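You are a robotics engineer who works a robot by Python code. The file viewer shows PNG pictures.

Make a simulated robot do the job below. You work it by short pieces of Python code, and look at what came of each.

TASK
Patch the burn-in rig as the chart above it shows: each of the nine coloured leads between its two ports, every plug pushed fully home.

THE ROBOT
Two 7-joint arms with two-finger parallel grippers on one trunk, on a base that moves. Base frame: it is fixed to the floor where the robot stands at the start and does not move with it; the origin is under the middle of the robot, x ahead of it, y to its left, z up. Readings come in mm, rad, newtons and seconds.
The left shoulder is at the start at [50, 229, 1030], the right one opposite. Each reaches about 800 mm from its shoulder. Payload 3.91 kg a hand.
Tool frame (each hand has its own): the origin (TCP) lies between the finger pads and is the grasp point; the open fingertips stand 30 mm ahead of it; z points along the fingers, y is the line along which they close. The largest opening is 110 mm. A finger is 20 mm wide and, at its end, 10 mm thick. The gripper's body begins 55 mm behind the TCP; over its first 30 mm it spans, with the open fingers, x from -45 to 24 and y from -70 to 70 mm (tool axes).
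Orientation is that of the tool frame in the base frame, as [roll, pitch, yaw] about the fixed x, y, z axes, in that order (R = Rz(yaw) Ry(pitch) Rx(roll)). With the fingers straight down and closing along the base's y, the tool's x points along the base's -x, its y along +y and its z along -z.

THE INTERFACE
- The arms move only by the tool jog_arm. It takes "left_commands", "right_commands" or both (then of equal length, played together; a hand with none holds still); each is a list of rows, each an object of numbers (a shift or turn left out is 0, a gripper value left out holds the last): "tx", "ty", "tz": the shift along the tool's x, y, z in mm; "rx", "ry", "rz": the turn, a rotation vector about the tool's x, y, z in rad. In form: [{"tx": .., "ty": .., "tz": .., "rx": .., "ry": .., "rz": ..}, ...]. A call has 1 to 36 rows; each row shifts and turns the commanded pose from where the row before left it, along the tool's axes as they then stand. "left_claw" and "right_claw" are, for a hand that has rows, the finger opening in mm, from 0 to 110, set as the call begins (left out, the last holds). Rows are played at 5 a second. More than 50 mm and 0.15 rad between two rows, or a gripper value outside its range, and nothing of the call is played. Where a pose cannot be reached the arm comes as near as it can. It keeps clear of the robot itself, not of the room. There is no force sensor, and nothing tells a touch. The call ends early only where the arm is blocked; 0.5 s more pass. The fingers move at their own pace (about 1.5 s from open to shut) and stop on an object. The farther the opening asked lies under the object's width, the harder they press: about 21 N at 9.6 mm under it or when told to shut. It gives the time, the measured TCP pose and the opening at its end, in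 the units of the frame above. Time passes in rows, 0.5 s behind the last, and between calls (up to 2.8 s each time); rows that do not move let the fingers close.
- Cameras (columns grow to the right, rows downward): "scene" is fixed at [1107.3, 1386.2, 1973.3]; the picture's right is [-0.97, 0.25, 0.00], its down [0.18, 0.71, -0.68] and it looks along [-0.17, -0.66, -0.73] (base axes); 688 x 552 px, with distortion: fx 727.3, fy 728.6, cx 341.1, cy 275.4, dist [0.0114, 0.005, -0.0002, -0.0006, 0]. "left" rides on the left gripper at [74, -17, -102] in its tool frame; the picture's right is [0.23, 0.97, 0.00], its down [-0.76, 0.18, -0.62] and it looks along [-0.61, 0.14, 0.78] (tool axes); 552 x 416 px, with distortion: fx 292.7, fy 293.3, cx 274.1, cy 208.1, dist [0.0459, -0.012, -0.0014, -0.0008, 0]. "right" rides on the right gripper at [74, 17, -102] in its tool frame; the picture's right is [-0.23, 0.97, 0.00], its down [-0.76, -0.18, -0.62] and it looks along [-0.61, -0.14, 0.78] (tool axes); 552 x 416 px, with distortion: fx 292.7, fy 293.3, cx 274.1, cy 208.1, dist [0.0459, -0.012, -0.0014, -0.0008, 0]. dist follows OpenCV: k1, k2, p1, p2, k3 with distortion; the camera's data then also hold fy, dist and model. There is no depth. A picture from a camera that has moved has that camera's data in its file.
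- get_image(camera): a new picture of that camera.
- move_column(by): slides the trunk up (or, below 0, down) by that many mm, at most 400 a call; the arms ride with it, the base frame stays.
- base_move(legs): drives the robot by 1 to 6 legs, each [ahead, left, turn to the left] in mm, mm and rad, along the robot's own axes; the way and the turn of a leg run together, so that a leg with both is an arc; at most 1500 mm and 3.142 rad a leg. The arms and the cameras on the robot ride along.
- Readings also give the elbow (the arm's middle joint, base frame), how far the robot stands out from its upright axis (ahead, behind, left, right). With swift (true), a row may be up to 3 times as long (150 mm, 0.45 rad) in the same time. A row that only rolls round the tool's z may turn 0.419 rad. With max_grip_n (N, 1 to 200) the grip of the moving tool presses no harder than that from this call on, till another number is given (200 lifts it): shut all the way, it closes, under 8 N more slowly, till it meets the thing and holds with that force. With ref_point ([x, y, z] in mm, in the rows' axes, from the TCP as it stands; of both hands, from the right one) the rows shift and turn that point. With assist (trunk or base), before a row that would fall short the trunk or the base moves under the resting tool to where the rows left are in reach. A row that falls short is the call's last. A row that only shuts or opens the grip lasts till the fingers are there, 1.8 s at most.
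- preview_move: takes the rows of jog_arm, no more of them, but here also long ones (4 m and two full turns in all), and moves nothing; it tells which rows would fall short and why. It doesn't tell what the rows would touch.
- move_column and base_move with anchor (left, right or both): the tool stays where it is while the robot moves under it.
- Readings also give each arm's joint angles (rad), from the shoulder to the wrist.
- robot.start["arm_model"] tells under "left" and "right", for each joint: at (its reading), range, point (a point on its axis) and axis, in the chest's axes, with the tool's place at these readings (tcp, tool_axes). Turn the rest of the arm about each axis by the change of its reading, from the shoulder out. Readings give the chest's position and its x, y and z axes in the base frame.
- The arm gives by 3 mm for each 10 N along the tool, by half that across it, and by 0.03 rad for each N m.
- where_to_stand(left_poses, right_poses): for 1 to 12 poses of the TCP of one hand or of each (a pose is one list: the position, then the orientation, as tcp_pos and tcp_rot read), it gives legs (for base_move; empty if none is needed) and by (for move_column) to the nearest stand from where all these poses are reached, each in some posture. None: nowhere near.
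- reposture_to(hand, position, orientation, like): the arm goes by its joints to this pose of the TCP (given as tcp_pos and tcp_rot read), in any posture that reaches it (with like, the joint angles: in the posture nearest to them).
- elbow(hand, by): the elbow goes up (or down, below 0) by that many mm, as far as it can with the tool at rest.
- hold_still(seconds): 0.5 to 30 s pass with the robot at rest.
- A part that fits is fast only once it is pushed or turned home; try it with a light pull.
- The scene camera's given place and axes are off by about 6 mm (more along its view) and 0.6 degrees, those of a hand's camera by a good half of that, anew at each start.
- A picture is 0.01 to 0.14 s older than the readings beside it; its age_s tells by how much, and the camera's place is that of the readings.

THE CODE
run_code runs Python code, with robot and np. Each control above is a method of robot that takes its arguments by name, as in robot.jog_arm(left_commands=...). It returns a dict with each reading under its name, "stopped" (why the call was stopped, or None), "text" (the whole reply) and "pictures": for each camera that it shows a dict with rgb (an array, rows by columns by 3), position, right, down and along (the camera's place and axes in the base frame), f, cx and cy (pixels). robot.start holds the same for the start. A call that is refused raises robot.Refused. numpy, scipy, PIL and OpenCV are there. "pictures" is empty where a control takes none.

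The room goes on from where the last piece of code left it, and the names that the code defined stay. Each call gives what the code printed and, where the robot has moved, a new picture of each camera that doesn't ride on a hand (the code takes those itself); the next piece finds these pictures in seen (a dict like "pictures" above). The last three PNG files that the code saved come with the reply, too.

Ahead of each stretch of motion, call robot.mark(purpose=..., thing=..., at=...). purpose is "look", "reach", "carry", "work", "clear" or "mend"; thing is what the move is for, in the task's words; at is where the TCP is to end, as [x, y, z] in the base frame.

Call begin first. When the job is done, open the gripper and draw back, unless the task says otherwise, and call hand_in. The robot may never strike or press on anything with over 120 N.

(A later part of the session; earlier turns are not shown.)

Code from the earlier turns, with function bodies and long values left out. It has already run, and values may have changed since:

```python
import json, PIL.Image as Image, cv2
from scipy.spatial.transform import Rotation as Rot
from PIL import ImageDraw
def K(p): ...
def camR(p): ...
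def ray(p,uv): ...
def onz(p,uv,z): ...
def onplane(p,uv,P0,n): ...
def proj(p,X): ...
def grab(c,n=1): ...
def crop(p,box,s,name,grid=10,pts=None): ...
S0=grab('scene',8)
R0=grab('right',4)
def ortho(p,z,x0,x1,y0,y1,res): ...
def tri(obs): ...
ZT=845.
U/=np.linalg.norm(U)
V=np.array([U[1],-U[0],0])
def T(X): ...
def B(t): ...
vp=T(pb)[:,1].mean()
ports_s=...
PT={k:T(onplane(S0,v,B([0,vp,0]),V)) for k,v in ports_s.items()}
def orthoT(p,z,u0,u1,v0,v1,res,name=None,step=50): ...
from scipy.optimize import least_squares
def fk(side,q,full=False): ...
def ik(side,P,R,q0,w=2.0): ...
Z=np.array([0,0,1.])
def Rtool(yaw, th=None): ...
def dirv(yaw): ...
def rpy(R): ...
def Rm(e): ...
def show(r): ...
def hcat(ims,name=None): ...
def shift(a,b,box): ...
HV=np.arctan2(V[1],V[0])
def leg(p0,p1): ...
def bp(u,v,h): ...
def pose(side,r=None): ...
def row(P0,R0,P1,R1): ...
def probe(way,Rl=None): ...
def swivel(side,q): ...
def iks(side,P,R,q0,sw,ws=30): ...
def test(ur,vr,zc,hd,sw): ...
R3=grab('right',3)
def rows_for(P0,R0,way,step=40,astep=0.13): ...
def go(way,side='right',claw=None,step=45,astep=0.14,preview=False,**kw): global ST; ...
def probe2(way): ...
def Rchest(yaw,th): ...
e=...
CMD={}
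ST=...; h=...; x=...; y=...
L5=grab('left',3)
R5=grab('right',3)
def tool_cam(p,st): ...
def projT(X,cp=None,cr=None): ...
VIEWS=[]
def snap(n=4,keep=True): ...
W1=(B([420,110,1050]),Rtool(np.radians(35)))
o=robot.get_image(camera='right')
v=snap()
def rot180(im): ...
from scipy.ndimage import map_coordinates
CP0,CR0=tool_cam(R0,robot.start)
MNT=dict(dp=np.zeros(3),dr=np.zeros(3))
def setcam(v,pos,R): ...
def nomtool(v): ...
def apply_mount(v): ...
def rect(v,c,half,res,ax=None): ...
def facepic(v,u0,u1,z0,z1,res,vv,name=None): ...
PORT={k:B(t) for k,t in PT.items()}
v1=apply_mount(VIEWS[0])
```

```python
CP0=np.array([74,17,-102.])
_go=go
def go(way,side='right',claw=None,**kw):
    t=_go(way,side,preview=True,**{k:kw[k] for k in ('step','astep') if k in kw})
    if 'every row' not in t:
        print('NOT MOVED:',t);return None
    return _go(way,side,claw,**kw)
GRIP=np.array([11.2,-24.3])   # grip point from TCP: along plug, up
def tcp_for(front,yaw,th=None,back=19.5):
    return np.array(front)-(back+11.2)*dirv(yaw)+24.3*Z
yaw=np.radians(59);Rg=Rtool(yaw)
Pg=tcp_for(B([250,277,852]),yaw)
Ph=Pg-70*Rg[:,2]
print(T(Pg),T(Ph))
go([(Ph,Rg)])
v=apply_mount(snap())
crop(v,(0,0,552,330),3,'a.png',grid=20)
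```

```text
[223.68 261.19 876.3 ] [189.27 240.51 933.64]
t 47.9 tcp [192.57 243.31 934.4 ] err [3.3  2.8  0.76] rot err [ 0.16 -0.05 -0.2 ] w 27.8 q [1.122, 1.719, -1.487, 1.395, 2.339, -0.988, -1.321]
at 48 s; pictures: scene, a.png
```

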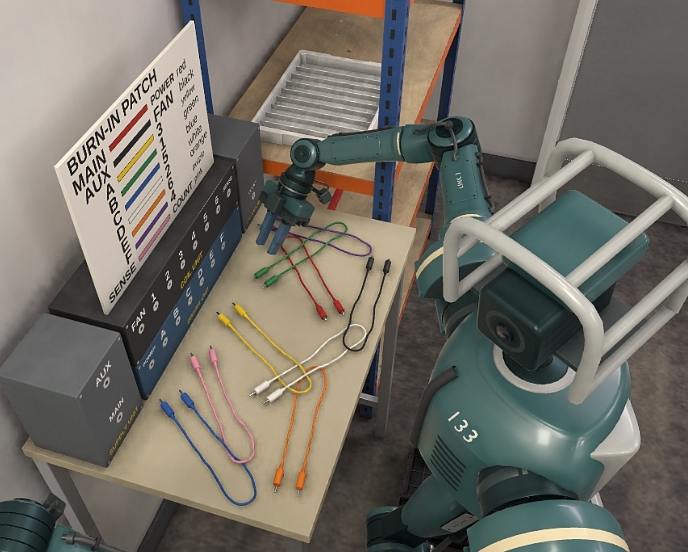

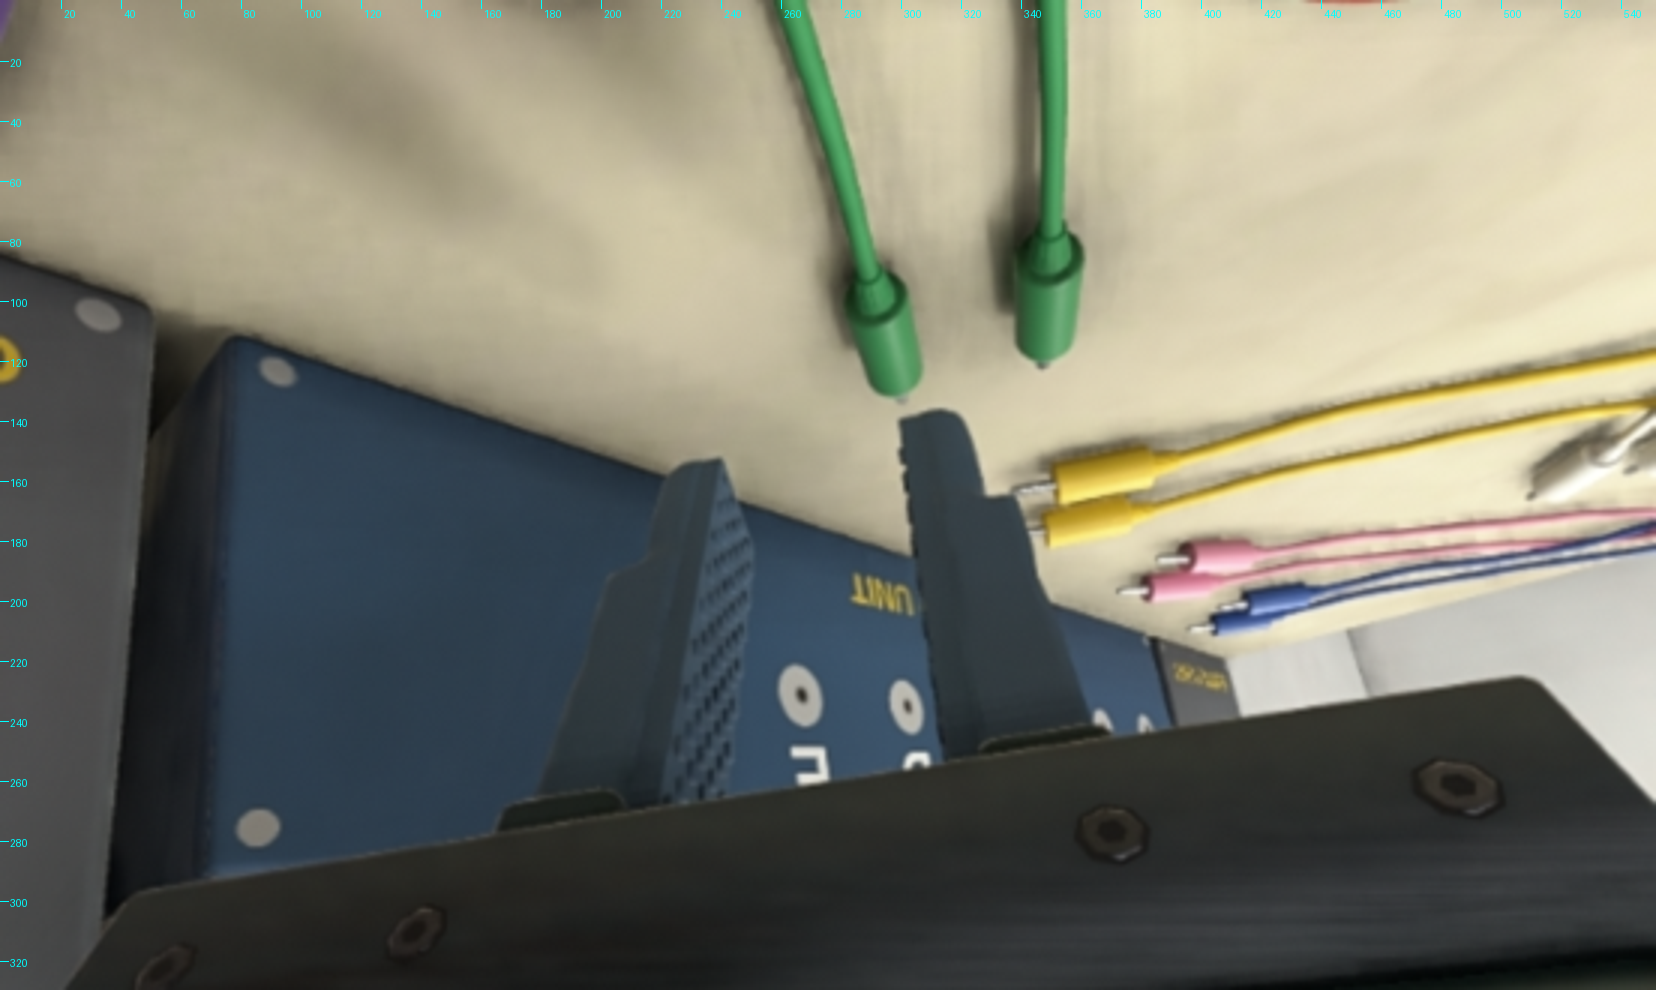

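```python
for q in (R3,):
    q['nom']=(np.array(q['position']),camR(q))
v1,v2=VIEWS[0],VIEWS[1]
S0['nom']=(np.array(S0['position']),camR(S0))
c3=lambda d:{k:np.array(x)/3-.5 for k,x in d.items()}
v1['obs']=c3(dict(D=(114,371),C=(314,401),B=(476,425),A=(610,444),p4=(95,681),p3=(315,678),p2=(490,677),FAN=(754,675),drvBL=(769,371),drvTL=(795,532),coilBL=(799,562),coilTL=(832,768),supBR=(814,381),supBL=(980,415),supTR=(880,765)))
v2['obs']=c3(dict(F=(801,695),E=(907,706),drvBR=(278,371),drvTR=(258,828),cntBL=(98,314),drvBL=(1146,640)))
R3['obs']=c3(dict(F=(80,601),E=(167,608),D=(246,615),C=(317,621),p6=(65,728),p5=(156,728),p4=(239,729),FAN=(498,732),MAIN=(600,644),AUX=(604,733)))
S0['obs']={k:np.array(x) for k,x in ports_s.items()}
S0['obs'].update(supBL=np.array([108.7,461.3]),supBR=np.array([141.3,406.5]),supTR=np.array([118.4,337.8]),supTL=np.array([80.4,395.5]),coilTL=np.array([126.5,326]),coilBL=np.array([137.5,361.5]),drvTL=np.array([139,366.5]),drvBL=np.array([147.8,394.7]),coilTR=np.array([232.3,166.7]),coilBR=np.array([236.7,202.5]),drvTR=np.array([237.1,207.9]),drvBR=np.array([240.3,236.8]),cntBL=np.array([244.9,229.3]),cntTL=np.array([237.1,158.9]),cntTR=np.array([258.1,127.5]))
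FING=[((10,-55.05,30),(163.5,168.2)),((-10,-55.05,30),(179.5,197.2)),((10,55.05,30),(387.2,119.2)),((-10,55.05,30),(387.2,155.5)),((10,-13.9,30),(240.2,152.5)),((-10,-13.9,30),(251.2,183.8)),((10,13.9,30),(299.5,139.5))]
LOW=['POWER','A','B','C','D','E','F'];UPP=['FAN','p1','p2','p3','p4','p5','p6','SENSE']
FREE={k:T(onplane(S0,S0['obs'][k],B([0,vp,0]),V))[[0,2]] for k in S0['obs'] if k not in LOW+UPP}
PAN=np.array([555,352,900,0,55,102.]) # u0,v0,z0,psi,pitch,h
def feats(pan,free):
    u0,v0,z0,psi,pt,h=pan;o={}
    def X(u,z): return B([u,v0+psi*(u-400),z])
    for i,k in enumerate(LOW): o[k]=X(u0-pt*i,z0)
    for i,k in enumerate(UPP): o[k]=X(u0-pt*i,z0+h)
    for k,(u,z) in free.items(): o[k]=X(u,z)
    return o
def fproj(v,pos,R,X):
    Xc=(X-pos)@R;x=Xc[:,0]/Xc[:,2];y=Xc[:,1]/Xc[:,2];k1,k2,p1,p2,k3=v['dist'];r2=x*x+y*y;g=1+k1*r2+k2*r2*r2
    return np.c_[v['f']*(x*g+2*p1*x*y+p2*(r2+2*x*x))+v['cx'],v['fy']*(y*g+p1*(r2+2*y*y)+2*p2*x*y)+v['cy']]
rv=lambda w:Rot.from_rotvec(w).as_matrix()
SC=np.zeros(6)
def campose(v,d,dp,dr):
    P,Rt=nomtool(v);P=P+d[:3];Rt=rv(d[3:])@Rt
    return P+Rt@(CP0+dp),Rt@CR0@rv(dr),P,Rt
def BA(views,sig=0.3,verbose=True):
    global PAN,FREE,SC,FEAT,PORT,PU,PV
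    fk_=list(FREE);nf=len(fk_)
    x0=np.r_[MNT['dp'],MNT['dr']*300,SC[:3],SC[3:]*300,PAN*[1,1,1,300,1,1],np.ravel([FREE[k] for k in fk_]),np.ravel([v.get('d',np.zeros(6))*[1,1,1,300,300,300] for v in views])]
    def unpack(x): return x[:3],x[3:6]/300,x[6:12]/[1,1,1,300,300,300],x[12:18]/[1,1,1,300,1,1],dict(zip(fk_,x[18:18+2*nf].reshape(-1,2))),x[18+2*nf:].reshape(-1,6)/[1,1,1,300,300,300]
    def f(x,det=False):
        dp,dr,sc,pan,free,ds=unpack(x);F=feats(pan,free);res=[dp/2.5,dr/.005,sc[:3]/7,sc[3:]/.01];info=[]
        e=fproj(S0,S0['nom'][0]+sc[:3],rv(sc[3:])@S0['nom'][1],np.array([F[k] for k in S0['obs']]))-np.array(list(S0['obs'].values()));res.append(e.ravel()/.5);info.append(e)
        e=fproj(R3,CP0+dp,CR0@rv(dr),np.array([a for a,b in FING],float))-np.array([b for a,b in FING]);res.append(e.ravel()/1.2);info.append(e)
        for v,d in zip(views,ds):
            pos,R,_,_=campose(v,d,dp,dr)
            e=fproj(v,pos,R,np.array([F[k] for k in v['obs']]))-np.array(list(v['obs'].values()));res.append(e.ravel()/sig);info.append(e)
            res+= [d[:3]/(3 if v is R3 else .7),d[3:]/(.004 if v is R3 else .0025)]
        return info if det else np.concatenate(res)
    s=least_squares(f,x0,loss='soft_l1',f_scale=2)
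    MNT['dp'],MNT['dr'],SC,PAN,FREE,ds=unpack(s.x)
    FEAT=feats(PAN,FREE);PORT={k:FEAT[k] for k in ports_s}
    PU=(U+PAN[3]*V)/np.hypot(1,PAN[3]);PV=np.cross(PU,Z)
    for v,d in zip(views,ds):
        v['d']=d;pos,R,v['P'],v['R']=campose(v,d,MNT['dp'],MNT['dr']);setcam(v,pos,R)
    scn(S0)
    cov=np.linalg.inv(s.jac.T@s.jac);sd=np.sqrt(np.diag(cov))
    print('mount',MNT['dp'],'+-',sd[:3],np.degrees(MNT['dr']),'scene',SC[:3],np.degrees(SC[3:]));print('panel',PAN*[1,1,1,57.3,1,1],'+-',sd[12:18])
    info=f(s.x,True);print('rms',[round(float(np.sqrt((e**2).mean())),2) for e in info])
    if verbose:
        print('fing',info[1].ravel())
        for v in views: print(v['d'][:3],np.degrees(v['d'][3:]))
def scn(s): return setcam(s,S0['nom'][0]+SC[:3],rv(SC[3:])@S0['nom'][1])
BA([R3,v1,v2]);print(PV,V)
for k in FREE: print(k,FREE[k])
```

```text
mount [-0.82  0.04  2.35] +- [0.62 0.69 0.77] [-0.38 -0.05  0.56] scene [ 10.81 -28.4  -41.23] [-0.07  0.73 -2.61]
panel [542.21 310.89 930.47   2.81  49.72  93.66] +- [3.85 2.21 1.11 2.18 0.34 0.6 ]
rms [1.98, 1.18, 0.2, 0.33, 3.11]
fing [ 0.21 -0.04  1.31  1.61 -0.69 -0.84 -0.96  1.14  1.2  -1.27  1.59  0.43 -2.34 -0.72]
[29.04 -2.61 -3.11] [-0.03  0.07 -0.25]
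[-3.61  4.14  0.76] [-0.12  0.04 -0.58]
[ 1.17 -1.66 -0.4 ] [ 1.19 -0.03  0.58]
[ 0.83 -0.56  0.  ] [ 0.85 -0.52  0.  ]
AUX [ 652.35 1023.99]
MAIN [653.29 929.13]
COUNT [ 81.96 929.46]
supBL [707.22 878.3 ]
supBR [598.43 879.14]
supTR [ 597.3  1063.76]
supTL [ 705.69 1062.94]
coilTL [ 572.66 1063.35]
coilBL [572.96 973.55]
drvTL [573.29 959.53]
drvBL [573.31 879.18]
coilTR [ 158.64 1060.43]
coilBR [158.46 970.29]
drvTR [138.09 953.84]
drvBR [140.06 888.1 ]
cntBL [119.81 888.22]
cntTL [ 134.65 1061.45]
cntTR [  24.39 1060.29]
at 48 s; pictures: none, as the robot has not moved
```

```python
v2['obs']=c3(dict(E=(801,695),D=(907,706),drvBR=(278,371),drvTR=(258,828),cntBL=(98,314),drvBL=(1146,640)))
MNT=dict(dp=np.zeros(3),dr=np.zeros(3));SC=np.zeros(6);PAN=np.array([555,352,900,0,55,102.])
setcam(S0,*S0['nom']);FREE={k:T(onplane(S0,S0['obs'][k],B([0,vp,0]),V))[[0,2]] for k in S0['obs'] if k not in LOW+UPP}
for v in (R3,v1,v2): v['d']=np.zeros(6)
BA([R3,v1,v2])
for k in FREE: print(k,FREE[k])
```

```text
mount [-1.39 -0.03  2.73] +- [0.55 0.55 0.71] [-0.26 -0.    0.15] scene [ 0.99  1.72 -0.75] [ 0.06  0.8  -0.45]
panel [553.5  338.6  918.04   0.69  52.94 100.09] +- [1.29 1.01 0.93 1.2  0.15 0.33]
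rms [0.22, 1.1, 0.1, 0.1, 0.04]
fing [-0.36 -0.8   0.62  1.15  0.03 -0.21 -0.52  1.97  1.11 -1.55  1.32  0.42 -2.11 -0.64]
[ 0.57 -0.32  0.32] [-0.07 -0.01  0.01]
[-0.26 -0.11  0.36] [-0.06  0.02  0.03]
[ 0.22  0.11 -0.37] [ 0.12 -0.03 -0.04]
AUX [ 667.75 1017.99]
MAIN [668.34 917.86]
COUNT [ 69.56 918.47]
supBL [724.32 865.3 ]
supBR [611.09 865.4 ]
supTR [ 611.01 1060.32]
supTL [ 723.89 1058.9 ]
coilTL [ 585.35 1059.94]
coilBL [585.08 964.95]
drvTL [585.33 950.13]
drvBL [585.08 865.07]
coilTR [ 150.33 1056.32]
coilBR [149.86 961.45]
drvTR [151.77 950.01]
drvBR [152.06 864.51]
cntBL [125.88 864.41]
cntTL [ 125.2  1057.39]
cntTR [   9.74 1056.19]
at 48 s; pictures: none, as the robot has not moved
```

```python
ZT=858.;PR=7.;PLN=30.
def axis(yaw,pitch=0): return np.cos(pitch)*dirv(yaw)+np.sin(pitch)*Z
def sil(cam,F,a,r,L,inner=False):
    d=cam-F;s=d@a;e1=d-s*a;dist=np.linalg.norm(e1);e1/=dist;e2=np.cross(a,e1);ph=np.arccos(min(r/dist,.99))
    n=lambda t:np.outer(np.cos(t),e1)+np.outer(np.sin(t),e2)
    P=[];Tn=[];tag=[]
    ls=np.linspace(2.5,L-2.5,12)
    for sg in (1,-1):
        P.append(F-np.outer(ls,a)+r*n(np.array([sg*ph])));Tn.append(np.tile(a,(len(ls),1)));tag+=[0]*len(ls)
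    near=np.linspace(-ph*.8,ph*.8,13);far=np.linspace(ph*1.1,2*np.pi-ph*1.1,16)
    tf=near if s<0 else far; tr=far if s<-L else near
    P.append(F+r*n(tf));Tn.append(n(tf+np.pi/2));tag+=[1]*len(tf)
    P.append(F-L*a+r*n(tr));Tn.append(n(tr+np.pi/2));tag+=[2]*len(tr)
    if inner and s<-L:
        P.append(F-L*a+r*n(near));Tn.append(n(near+np.pi/2));tag+=[3]*len(near)
    return np.vstack(P),np.vstack(Tn),np.array(tag)
def vp_(v,X): return fproj(v,v['position'],camR(v),np.atleast_2d(X))
def edges(v,P,Tn,rng,mask=None):
    uv=vp_(v,P);t=vp_(v,P+.3*Tn)-uv;t/=np.linalg.norm(t,axis=1)[:,None];nn=np.c_[t[:,1],-t[:,0]]
    s=np.arange(-rng-1,rng+1.01,.25)
    if 'feat' not in v:
        f=v['f32'];y=f.mean(2);v['feat']=np.stack([.6*y,f[...,0]-f[...,1],(f[...,0]+f[...,1])/2-f[...,2]],-1)
    pr=0
    for o in (-.7,0,.7):
        Q=uv[:,None]+s[None,:,None]*nn[:,None]+o*t[:,None]
        pr=pr+np.stack([map_coordinates(v['feat'][...,k],[Q[...,1],Q[...,0]],order=1,mode='nearest') for k in range(3)],-1)/3
    g=np.linalg.norm(pr[:,8:]-pr[:,:-8],axis=2);ss=s[4:-4]
    i=(g*np.exp(-.5*(ss/(1.2*rng))**2)).argmax(1);ok=(i>0)&(i<len(ss)-1);off=np.zeros(len(P))
    for j in range(len(P)):
        a0,b0=max(0,i[j]-3),min(len(ss),i[j]+4);w=np.maximum(g[j,a0:b0]-.8*g[j,i[j]],0);off[j]=(w*ss[a0:b0]).sum()/max(w.sum(),1e-9)
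    ok&=g[np.arange(len(P)),i]>10
    ok&=(uv[:,0]>2)&(uv[:,0]<v['rgb'].shape[1]-3)&(uv[:,1]>2)
    return uv+off[:,None]*nn,nn,ok
def fitplug(views,x0,model,prior=None,rngs=(6,4,2.5,2),inner=False,use=None):
    x=np.array(x0,float)
    for rng in rngs:
        E=[]
        for v in views:
            P,Tn,tag=sil(v['position'],*model(x),inner);q,nn,ok=edges(v,P,Tn,rng)
            if use is not None: ok&=use(P,tag)
            E.append((q,nn,ok))
        def f(y):
            res=[((vp_(v,sil(v['position'],*model(y),inner)[0])-q)*nn).sum(1)[ok]/.3 for v,(q,nn,ok) in zip(views,E)]
            if prior is not None: res.append(prior(y))
            return np.concatenate(res)
        s=least_squares(f,x,loss='soft_l1' if rng>3 else 'cauchy',f_scale=1.5,x_scale='jac');x=s.x
    return x,np.median(np.abs(s.fun))*.3,E
def plugpic(v,F,a,r=None,L=None,E=None,half=45,s=7,extra=None):
    r=r or PR;L=L or PLN
    c=vp_(v,F-a*L/2)[0];x0,y0=int(c[0]-half),int(c[1]-half)
    im=crop(v,(x0,y0,x0+2*half,y0+2*half),s,None);d=ImageDraw.Draw(im)
    def dots(uv,col,rr=1):
        for u,w in uv: X=(u-x0+.5)*s;Y=(w-y0+.5)*s;d.ellipse([X-rr,Y-rr,X+rr,Y+rr],fill=col)
    dots(vp_(v,sil(v['position'],F,a,r,L,True)[0]),(255,0,255),1.5);dots(vp_(v,np.array([F+a*k for k in (0,4,8,12)])),(0,255,255),1.5)
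    if E is not None: dots(E[0][E[2]],(255,255,255),1)
    if extra is not None: dots(vp_(v,extra),(255,60,0),1.5)
    return im
def init(v,front,rear):
    a=onz(v,front,ZT+PR);b=onz(v,rear,ZT+PR);d=T(a)-T(b);return [*T(a)[:2],np.arctan2(d[0],d[1])]
m3=lambda x:(B([x[0],x[1],ZT+PR]),axis(x[2]),PR,PLN)
m6=lambda x:(B([x[0],x[1],x[3]]),axis(x[2]),x[4],x[5])
ims=[]
for nm,fr,re_ in (('pink2',(179,64),(206,60)),('pink1',(196,86),(219,82)),('yellow1',(78,50),(100,37)),('blue2',(264,93),(284,86))):
    x=init(v1,fr,re_);x,e,E=fitplug([v1],x,m3);print(nm,x,e)
    x,e,E=fitplug([v1,v2],np.r_[x,ZT+7,7,30],m6,rngs=(3,2.5,2,2));print('   ',x,e)
    ims+=[plugpic(v1,*m6(x),E=E[0],half=25,s=8),plugpic(v2,*m6(x),E=E[1],half=25,s=8)]
def vcat(ims,name=None):
    W=max(i.size[0] for i in ims);H=sum(i.size[1] for i in ims);o=Image.new('RGB',(W,H));y=0
    for i in ims:o.paste(i,(0,y));y+=i.size[1]
    if name:o.save(name)
    return o
vcat([hcat(ims[0::2]),hcat(ims[1::2])],'a.png')
x=init(v2,(297.5,124),(291,97));x,e,E=fitplug([v2],x,m3);print(x,e)
x2=init(v2,(348,112),(349,85));x2,e,E2=fitplug([v2],x2,m3);print(x2,e)
hcat([plugpic(v2,*m3(x),E=E[0]),plugpic(v2,*m3(x2),E=E2[0])],'b.png')
```

```text
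Traceback (most recent call last):
  File "code32", line 65, in <module>
    x=init(v1,fr,re_);x,e,E=fitplug([v1],x,m3);print(nm,x,e)
                            ~~~~~~~^^^^^^^^^^^
  File "code32", line 47, in fitplug
    s=least_squares(f,x,loss='soft_l1' if rng>3 else 'cauchy',f_scale=1.5,x_scale='jac');x=s.x
  File "code32", line 44, in f
    res=[((vp_(v,sil(v['position'],*model(y),inner)[0])-q)*nn).sum(1)[ok]/.3 for v,(q,nn,ok) in zip(views,E)]
           ~~~~~~~~~~~~~~~~~~~~~~~~~~~~~~~~~~~~~~~~~~~~^~
ValueError: operands could not be broadcast together with shapes (50,2) (53,2)
at 48 s; pictures: none, as the robot has not moved
```

```python
def sil(cam,F,a,r,L,inner=False,sd=None):
    d=cam-F;s=d@a;e1=d-s*a;dist=np.linalg.norm(e1);e1/=dist;e2=np.cross(a,e1);ph=np.arccos(min(r/dist,.99))
    if sd is not None: s=sd
    n=lambda t:np.outer(np.cos(t),e1)+np.outer(np.sin(t),e2)
    P=[];Tn=[];tag=[]
    ls=np.linspace(2.5,L-2.5,12)
    for sg in (1,-1):
        P.append(F-np.outer(ls,a)+r*n(np.array([sg*ph])));Tn.append(np.tile(a,(len(ls),1)));tag+=[0]*len(ls)
    near=np.linspace(-ph*.8,ph*.8,14);far=np.linspace(ph*1.1,2*np.pi-ph*1.1,14)
    tf=near if s<0 else far; tr=far if s<-L else near
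    P.append(F+r*n(tf));Tn.append(n(tf+np.pi/2));tag+=[1]*len(tf)
    P.append(F-L*a+r*n(tr));Tn.append(n(tr+np.pi/2));tag+=[2]*len(tr)
    if inner:
        P.append(F-L*a+r*n(near));Tn.append(n(near+np.pi/2));tag+=[3]*len(near)
    return np.vstack(P),np.vstack(Tn),np.array(tag)
def fitplug(views,x0,model,prior=None,rngs=(6,4,2.5,2),inner=False,use=None):
    x=np.array(x0,float)
    for rng in rngs:
        E=[];F,a,_,_=model(x);sds=[(v['position']-F)@a for v in views]
        for v in views:
            P,Tn,tag=sil(v['position'],*model(x),inner);q,nn,ok=edges(v,P,Tn,rng)
            if use is not None: ok&=use(P,tag)
            E.append((q,nn,ok))
        def f(y):
            res=[((vp_(v,sil(v['position'],*model(y),inner,sd)[0])-q)*nn).sum(1)[ok]/.3 for v,sd,(q,nn,ok) in zip(views,sds,E)]
            if prior is not None: res.append(prior(y))
            return np.concatenate(res)
        s=least_squares(f,x,loss='soft_l1' if rng>3 else 'cauchy',f_scale=1.5,x_scale='jac');x=s.x
    return x,np.median(np.abs(s.fun))*.3,E
def vcat(ims,name=None):
    W=max(i.size[0] for i in ims);H=sum(i.size[1] for i in ims);o=Image.new('RGB',(W,H));y=0
    for i in ims:o.paste(i,(0,y));y+=i.size[1]
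    if name:o.save(name)
    return o
ims=[]
for nm,fr,re_ in (('pink2',(179,64),(206,60)),('pink1',(196,86),(219,82)),('yellow1',(78,50),(100,37)),('blue2',(264,93),(284,86))):
    x=init(v1,fr,re_);x,e,E=fitplug([v1],x,m3);print(nm,x,e)
    x,e,E=fitplug([v1,v2],np.r_[x,ZT+7,7,30],m6,rngs=(3,2.5,2,2));print('   ',x,e)
    ims+=[plugpic(v1,*m6(x),E=E[0],half=25,s=8),plugpic(v2,*m6(x),E=E[1],half=25,s=8)]
vcat([hcat(ims[0::2]),hcat(ims[1::2])],'a.png')
x=init(v2,(297.5,124),(291,97));x,e,E=fitplug([v2],x,m3);print(x,e)
x2=init(v2,(348,112),(349,85));x2,e,E2=fitplug([v2],x2,m3);print(x2,e)
hcat([plugpic(v2,*m3(x),E=E[0]),plugpic(v2,*m3(x2),E=E2[0])],'b.png')
```

```text
pink2 [457.96 271.23  -1.07] 0.6572326352790441
    [458.68 271.89  -0.98 865.23   6.35  27.14] 0.20458762409110062
pink1 [483.61 298.    -0.97] 0.6370375643829583
    [484.74 299.29  -0.84 865.01   6.24  27.19] 0.10485851334282967
yellow1 [374.2  290.32  -0.58] 0.37808913918772874
    [373.54 289.37  -0.57 865.58   6.17  26.82] 0.2109051275163438
blue2 [567.37 281.45  -0.47] 0.4260530097144361
    [565.41 280.48  -0.6  865.72   6.17  26.77] 0.11489038601194565
[249.08 261.29   1.1 ] 0.4762585860353068
[266.15 232.34   1.19] 0.6050580843489278
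at 48 s; pictures: a.png, b.png
```

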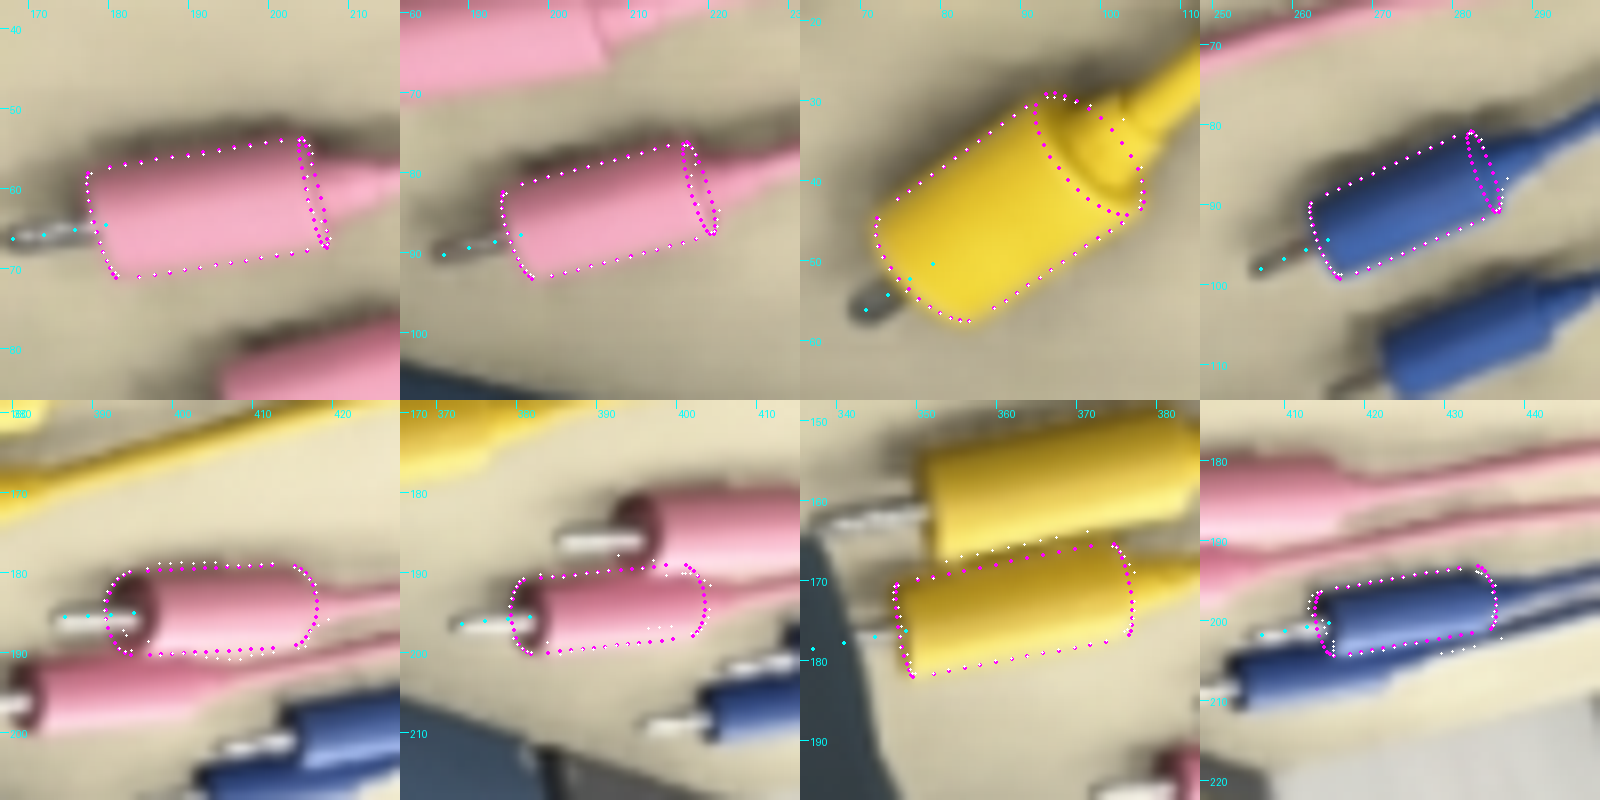

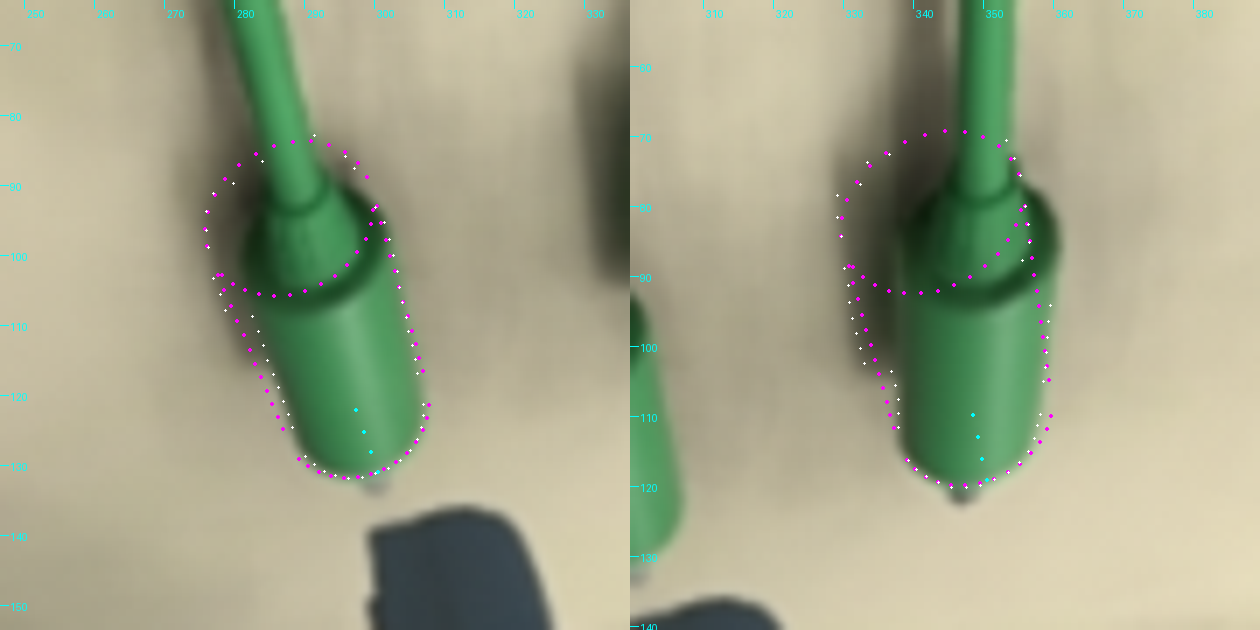

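```python
PR=6.2;PLN=27.;ZT=859.1;PIN=13.5
def setfeat(v,wl=.08):
    f=v['f32'];t=np.array([205,196,165.]);t/=np.linalg.norm(t)
    e1=np.cross(t,[0,0,1.]);e1/=np.linalg.norm(e1);e2=np.cross(t,e1)
    v['feat']=np.stack([wl*(f@t),1.4*(f@e1),1.4*(f@e2)],-1)
print(v2['rgb'][60,200],v2['rgb'][95,278],v2['rgb'][60,400])
setfeat(v2)
x=init(v2,(297.5,122),(291,97));x,e,E=fitplug([v2],x,m3,rngs=(4,3,2));print(x,e)
x2=init(v2,(348,110),(349,85));x2,e,E2=fitplug([v2],x2,m3,rngs=(4,3,2));print(x2,e)
hcat([plugpic(v2,*m3(x),E=E[0]),plugpic(v2,*m3(x2),E=E2[0])],'b.png')
m4=lambda x:(B([x[0],x[1],x[3]]),axis(x[2]),PR,PLN)
print(fitplug([v2],np.r_[x,865],m4,rngs=(2,2))[:2],fitplug([v2],np.r_[x2,865],m4,rngs=(2,2))[:2])
print(T(v2['P']),T(CMD['right'][0]),np.degrees(Rot.from_matrix(v2['R']@CMD['right'][1].T).as_rotvec()))
orthoT(scn(S0),ZT+4,-30,780,-30,380,0.55,'a.png')
```

```text
[202 193 162] [80 77 62] [215 206 177]
[250.16 261.59   1.06] 0.2913692398503294
[267.12 233.16   1.05] 0.28336102680482483
(array([253.81, 263.81,   1.07, 862.67]), np.float64(0.19381535916258122)) (array([274.79, 236.14,   1.04, 860.59]), np.float64(0.12856216577202909))
[192.28 244.28 933.82] [189.27 240.51 933.64] [ 0.41 -0.13 -0.29]
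at 48 s; pictures: b.png, a.png
```

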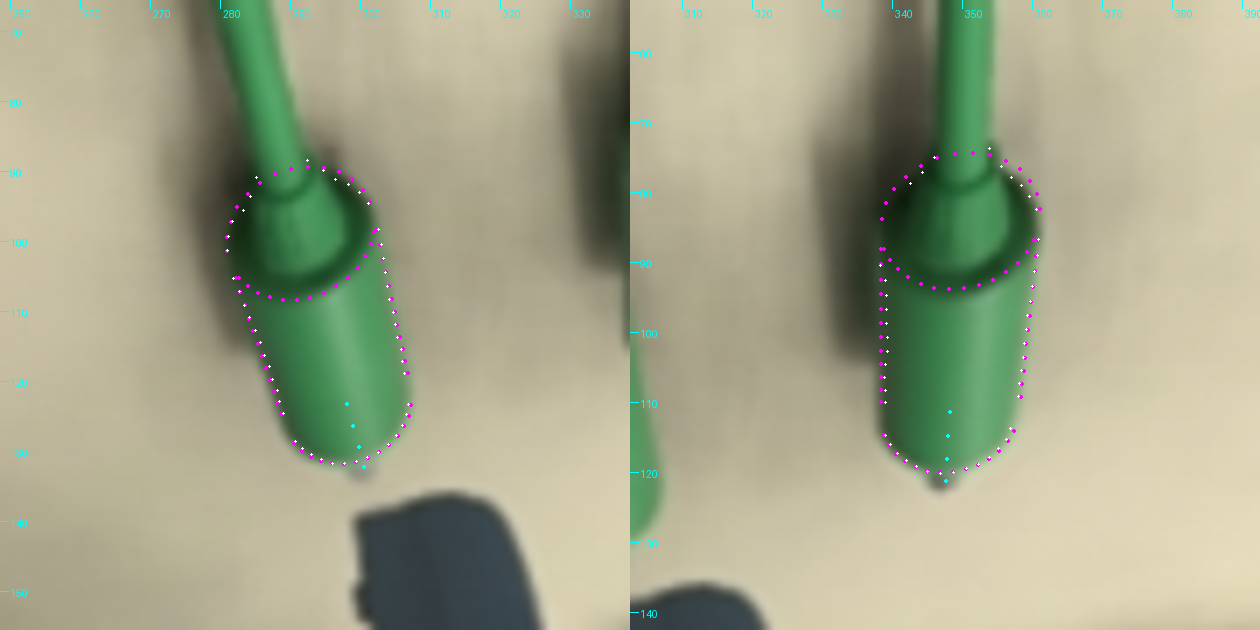

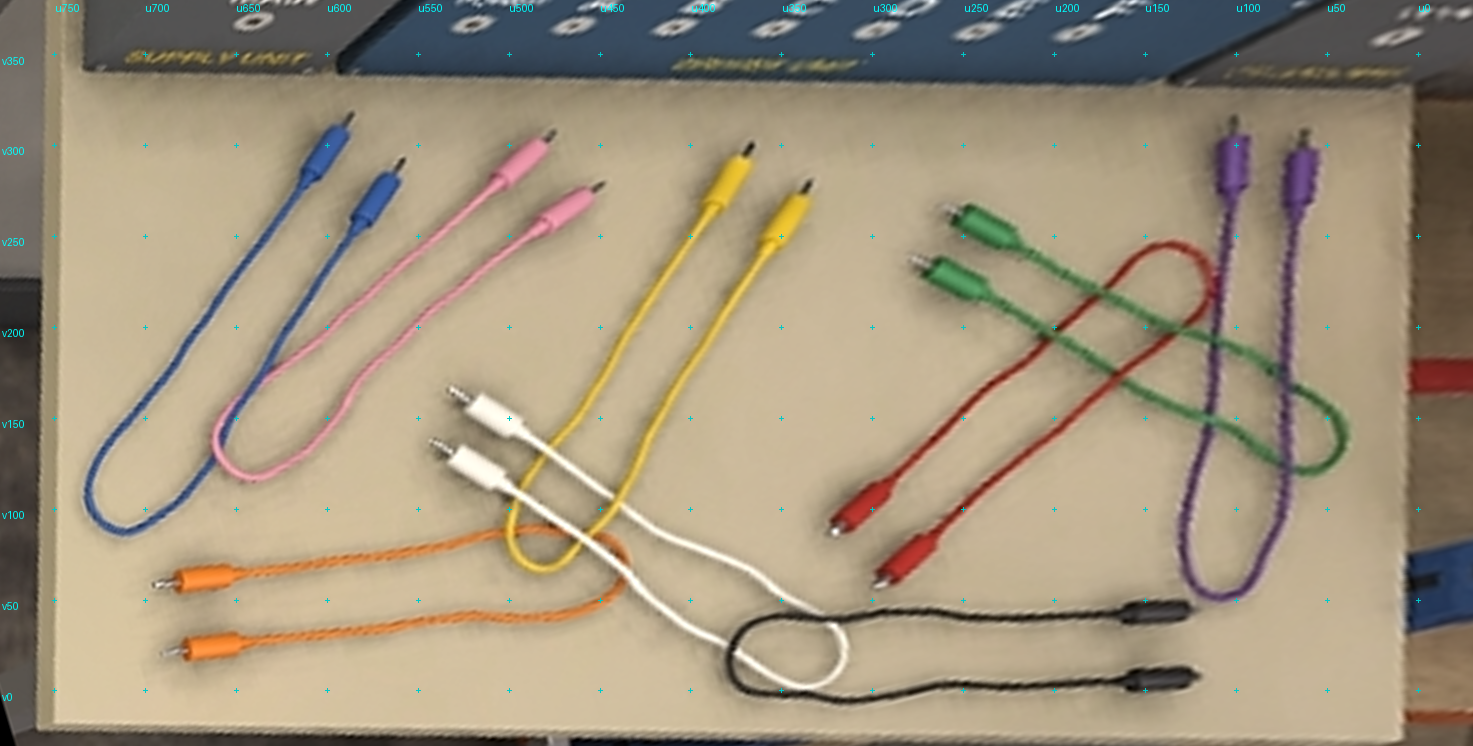

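```python
AH=29.5;UP=24.4   # plug face ahead of TCP, TCP above plug axis
def tcp_for(front,yaw): return np.array(front)-AH*dirv(yaw)+UP*Z
P,R=CMD['right'];CMD['right']=(P+3.1*U+3.3*V+.4*Z,rv(np.radians([.28,-.09,-.25]))@R)
xg=x.copy();Rg=Rtool(xg[2]);Pg=tcp_for(B([xg[0],xg[1],ZT+PR]),xg[2])
go([(Pg-18*Rg[:,2],Rg,35),(Pg,Rg,10)],claw=24)
v=apply_mount(snap());v3=v;setfeat(v)
x,e,E=fitplug([v],xg,m3,rngs=(4,3,2));print(xg,x,e)
F=m3(x)[0];print('rel',(F-v['P'])@np.array([dirv(xg[2]),np.cross(Z,dirv(xg[2])),Z]).T)
hcat([crop(v,(100,0,450,300),2.5,None,grid=20),plugpic(v,*m3(x),E=E[0],half=55)],'a.png')
```

```text
t 49.1 tcp [221.78 245.31 891.  ] err [-2.59 -1.96  1.3 ] rot err [-0.21 -0.06 -0.04] w 23.7 q [1.075, 1.649, -1.548, 1.422, 2.36, -0.857, -1.361]
[250.16 261.59   1.06] [249.55 261.41   1.06] 0.2535091705398313
rel [ 30.08  -0.02 -24.43]
at 49 s; pictures: scene, a.png
```

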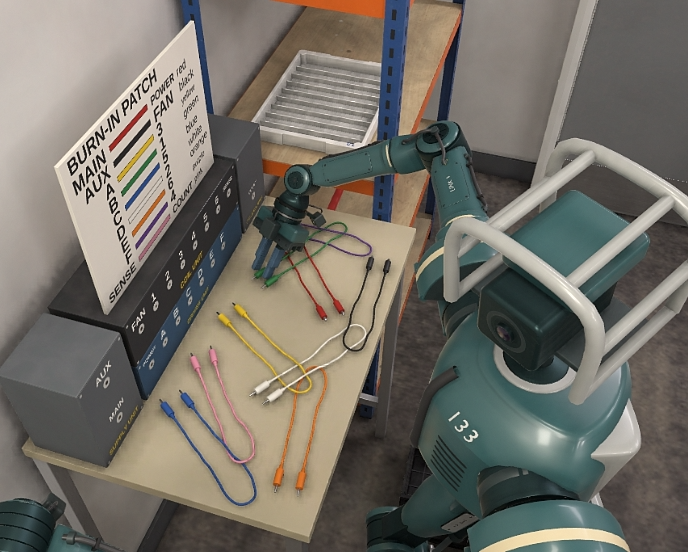

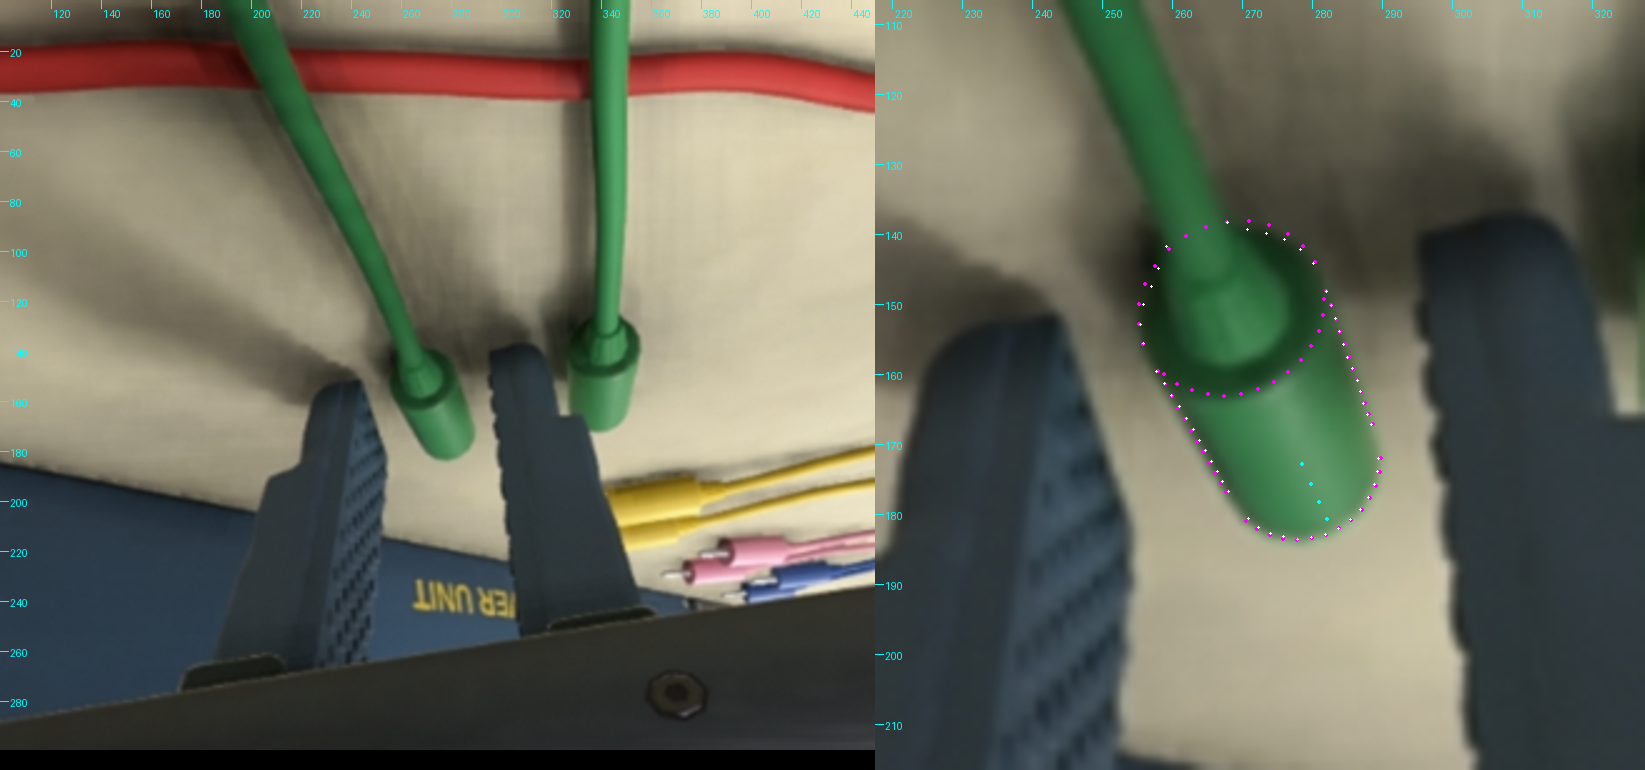

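```python
print(fitplug([v2,v3],np.r_[xg,865,6.2,27],m6,rngs=(2,2))[:2])
def still(n=1,claw=None,**kw):
    global ST
    a=dict(right_commands=[dict(tx=0.)]*n)
    if claw is not None:a['right_claw']=float(claw)
    ST=robot.jog_arm(**a,**kw);print('t',ST['t'],'w',ST['right_width'],ST['stopped'])
def pyaw(): return np.arctan2(PV@U,PV@V)
robot.mark(purpose="reach",thing="green lead",at=list(Pg))
still(1,claw=0)
v4=apply_mount(snap())
Ri=Rtool(pyaw());Pi=tcp_for(PORT['B']-40*PV,pyaw())
robot.mark(purpose="carry",thing="green lead, to port B",at=list(Pi))
def Rmid(Ra,Rb,t): return Ra@rv(t*Rot.from_matrix(Ra.T@Rb).as_rotvec())
go([(Pg+30*Z+8*U,Rmid(Rg,Ri,.08),30),(Pi-18*PV-45*PU+8*Z,Rmid(Rg,Ri,.85)),(Pi,Ri,25)],step=35)
v5=apply_mount(snap());setfeat(v5)
hcat([crop(v4,(200,100,350,260),4,None,grid=20),crop(v5,(200,100,350,260),4,None,grid=20)],'a.png')
crop(v5,(0,0,552,300),3,'b.png',grid=20,pts=vp_(v5,np.array([PORT[k] for k in LOW])))
```

```text
(array([250.38, 261.79,   1.07, 865.03,   6.08,  26.62]), np.float64(0.14452849832017214))
t 49.7 w 12.1 None
t 52.8 tcp [445.42 266.43 939.2 ] err [-3.04 -3.26 -3.24] rot err [-0.44  0.06  0.04] w 12.1 q [1.1, 1.243, -1.304, 2.07, 0.764, -1.276, 1.283]
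at 53 s; pictures: scene, a.png, b.png
```

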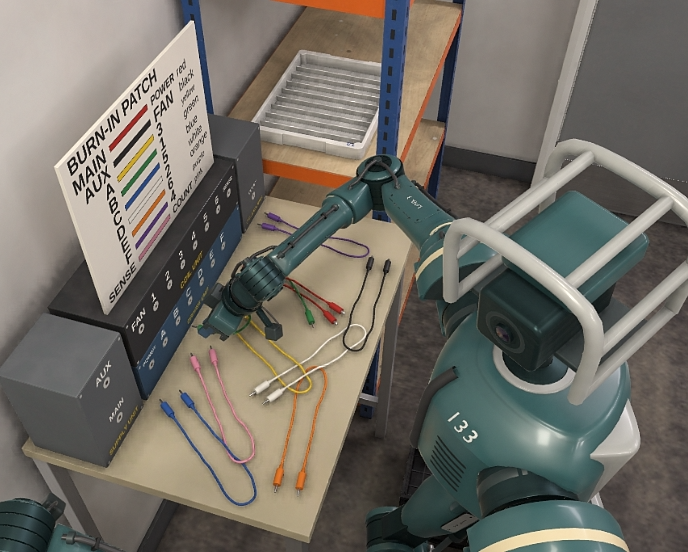

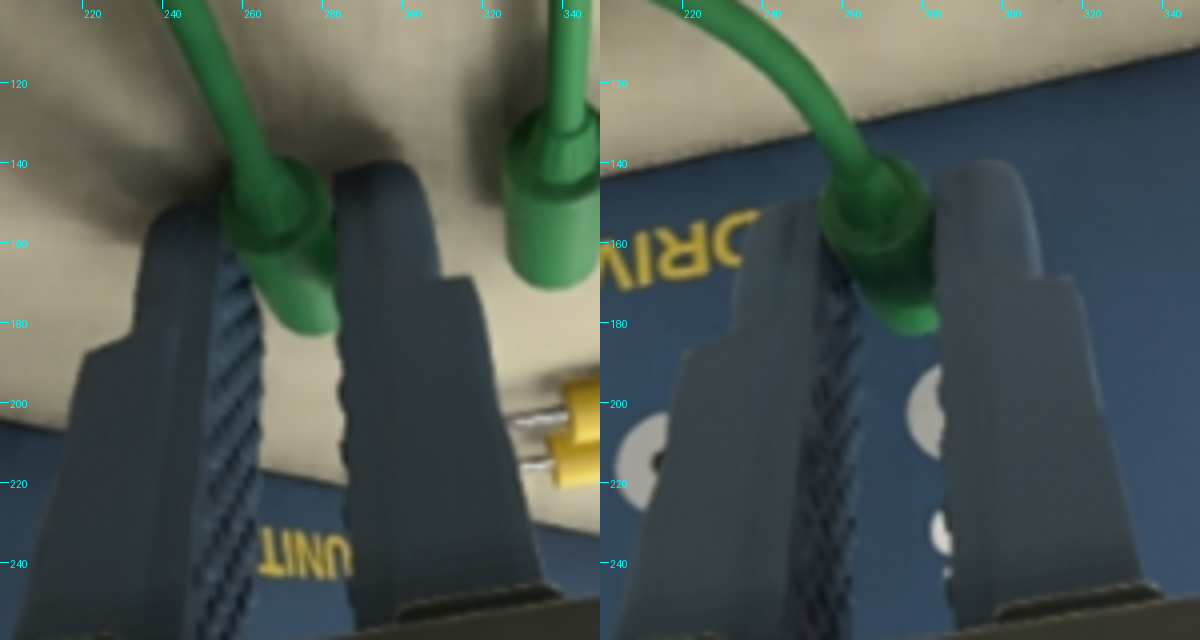

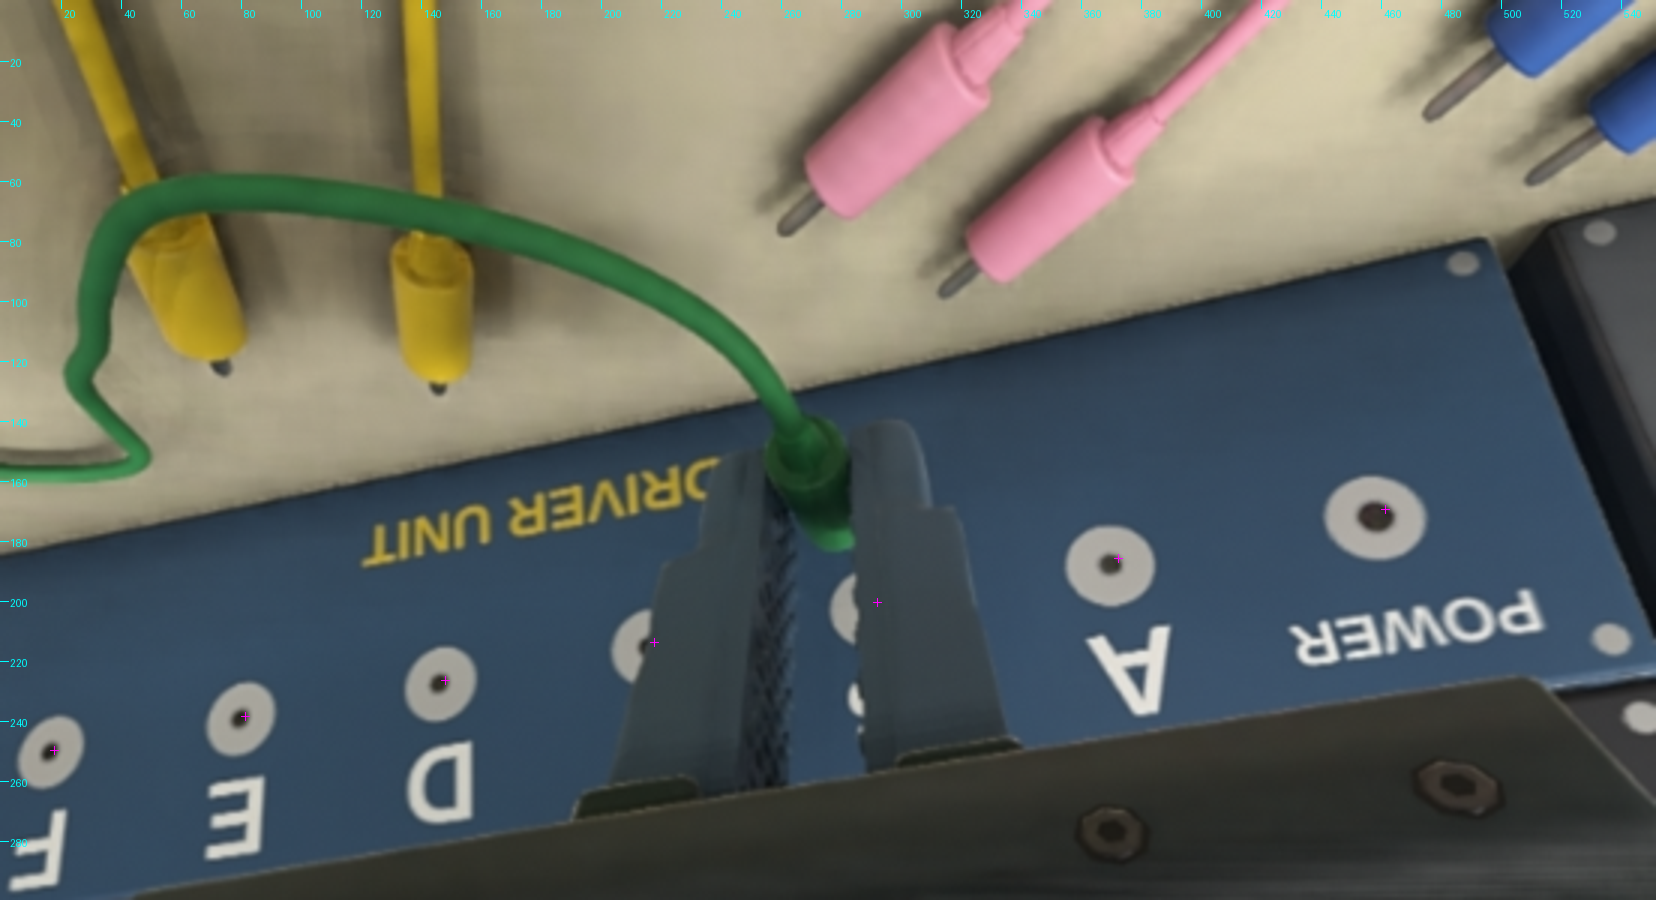

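```python
PR=6.05;PLN=26.7;ZT=859.0
def ringfit(v,c,r,rng=4.0,mincov=.45):
    c=np.array(c,float);th=np.linspace(0,2*np.pi,48,endpoint=False);n=np.outer(np.cos(th),PU)+np.outer(np.sin(th),Z)
    H,W=v['rgb'].shape[:2];f=v['f32'];lum=f.min(2)
    Xc=(c-v['position'])@camR(v)
    if Xc[2]<20 or np.hypot(*Xc[:2])/Xc[2]>1.3: return None
    uv=vp_(v,c)[0]
    if not(3<uv[0]<W-3 and 3<uv[1]<H-3) or uv[1]>303-.148*uv[0]: return None
    px=np.linalg.norm(c-v['position'])/v['f']
    for g_ in (rng,max(1.5,2*px),max(1.2,2*px)):
        g_=min(g_,r*.8) if r<5 else g_
        s=np.arange(-g_-.0,g_+.01,g_/16);Q=c+n[:,None]*(r+s)[None,:,None]
        q=vp_(v,Q.reshape(-1,3));pr=map_coordinates(lum,[q[:,1],q[:,0]],order=1,cval=np.nan).reshape(len(th),-1)
        rgb=np.stack([map_coordinates(f[...,k],[q[:,1],q[:,0]],order=1) for k in range(3)],-1).reshape(len(th),-1,3)
        pts=[];out=[]
        for j in range(len(th)):
            p=pr[j]
            if np.isnan(p).any(): continue
            i0=p.argmax();hi=p[i0];lo=p[i0:].min()
            col=rgb[j,i0]
            if hi-lo<35 or col.max()-col.min()>.22*col.max(): continue
            k=i0+np.argmax(p[i0:]<(hi+lo)/2);
            if k==0:continue
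            t=s[k-1]+(s[k]-s[k-1])*(p[k-1]-(hi+lo)/2)/(p[k-1]-p[k]);pts.append((r+t)*np.array([np.cos(th[j]),np.sin(th[j])]))
        if len(pts)<mincov*len(th): return None
        pts=np.array(pts);sol=least_squares(lambda x:np.r_[(np.linalg.norm(pts-x[:2],axis=1)-x[2]),(x[2]-r)*.7],[0,0,r],loss='cauchy',f_scale=max(.1,.25*px))
        c=c+sol.x[0]*PU+sol.x[1]*Z;inl=(np.abs(sol.fun[:-1])<max(.25,.5*px)).sum()/len(th)
    if inl<mincov or abs(sol.x[2]-r)>max(.5,.6*px): return None
    return vp_(v,c)[0],sol.x[2],inl
RR=9.5;RS=3.
def detect(v,rng=4,skip=(),pr=True,mincov=.6):
    obs={}
    for k,c in FEAT.items():
        if k in skip: continue
        o=ringfit(v,c,RR if k in PORT else RS,rng,mincov)
        if o is not None:
            obs[k]=o[0]
            if pr: print(k,o[0],round(o[1],2),round(o[2],2),o[0]-vp_(v,c)[0])
    return obs
ob=detect(v5)
print();ob1=detect(v1,rng=2);print();ob2=detect(v2,rng=2)
```

```text
POWER [457.7  172.05] 9.1 1.0 [-3.59  2.55]
A [369.45 187.92] 9.11 1.0 [-2.84  2.13]
D [146.37 227.45] 9.15 1.0 [-1.53  1.1 ]
E [ 79.83 239.13] 9.16 1.0 [-1.55  0.89]
F [ 16.48 250.21] 9.16 1.0 [-1.32  0.65]
drvTL [536.74 212.59] 2.98 1.0 [-4.1   2.38]

POWER [240.87 153.12] 9.21 0.77 [-0.13  0.03]
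A [202.99 147.74] 9.27 1.0 [-0.07  0.07]
B [158.24 141.29] 9.23 1.0 [0.03 0.14]
C [104.24 133.34] 9.23 1.0 [0.09 0.16]
D [ 37.8  123.52] 9.2 1.0 [0.22 0.25]
FAN [250.84 224.24] 9.17 0.77 [ 0.07 -0.06]
p2 [163.   225.13] 9.23 1.0 [ 0.01 -0.02]
p3 [104.58 225.71] 9.19 1.0 [ 0.13 -0.02]
p4 [ 31.21 226.49] 9.18 1.0 [0.31 0.04]
supTR [292.94 254.47] 3.07 1.0 [ 0.16 -0.  ]
coilTL [276.84 255.52] 2.93 1.0 [0.06 0.05]
coilBL [266.08 186.81] 2.92 1.0 [0.22 0.02]
drvTL [264.44 176.79] 2.87 1.0 [-0.01 -0.07]
drvBL [255.9  123.33] 2.72 1.0 [0.05 0.25]

D [301.81 235.13] 9.28 1.0 [0.07 0.26]
E [266.53 231.34] 9.26 1.0 [0.05 0.16]
drvTR [ 85.71 275.44] 3.03 1.0 [ 0.19 -0.02]
drvBR [ 92.16 123.36] 2.95 1.0 [-0.02  0.2 ]
cntBL [ 32.41 104.42] 2.88 1.0 [0.22 0.28]
at 53 s; pictures: none, as the robot has not moved
```

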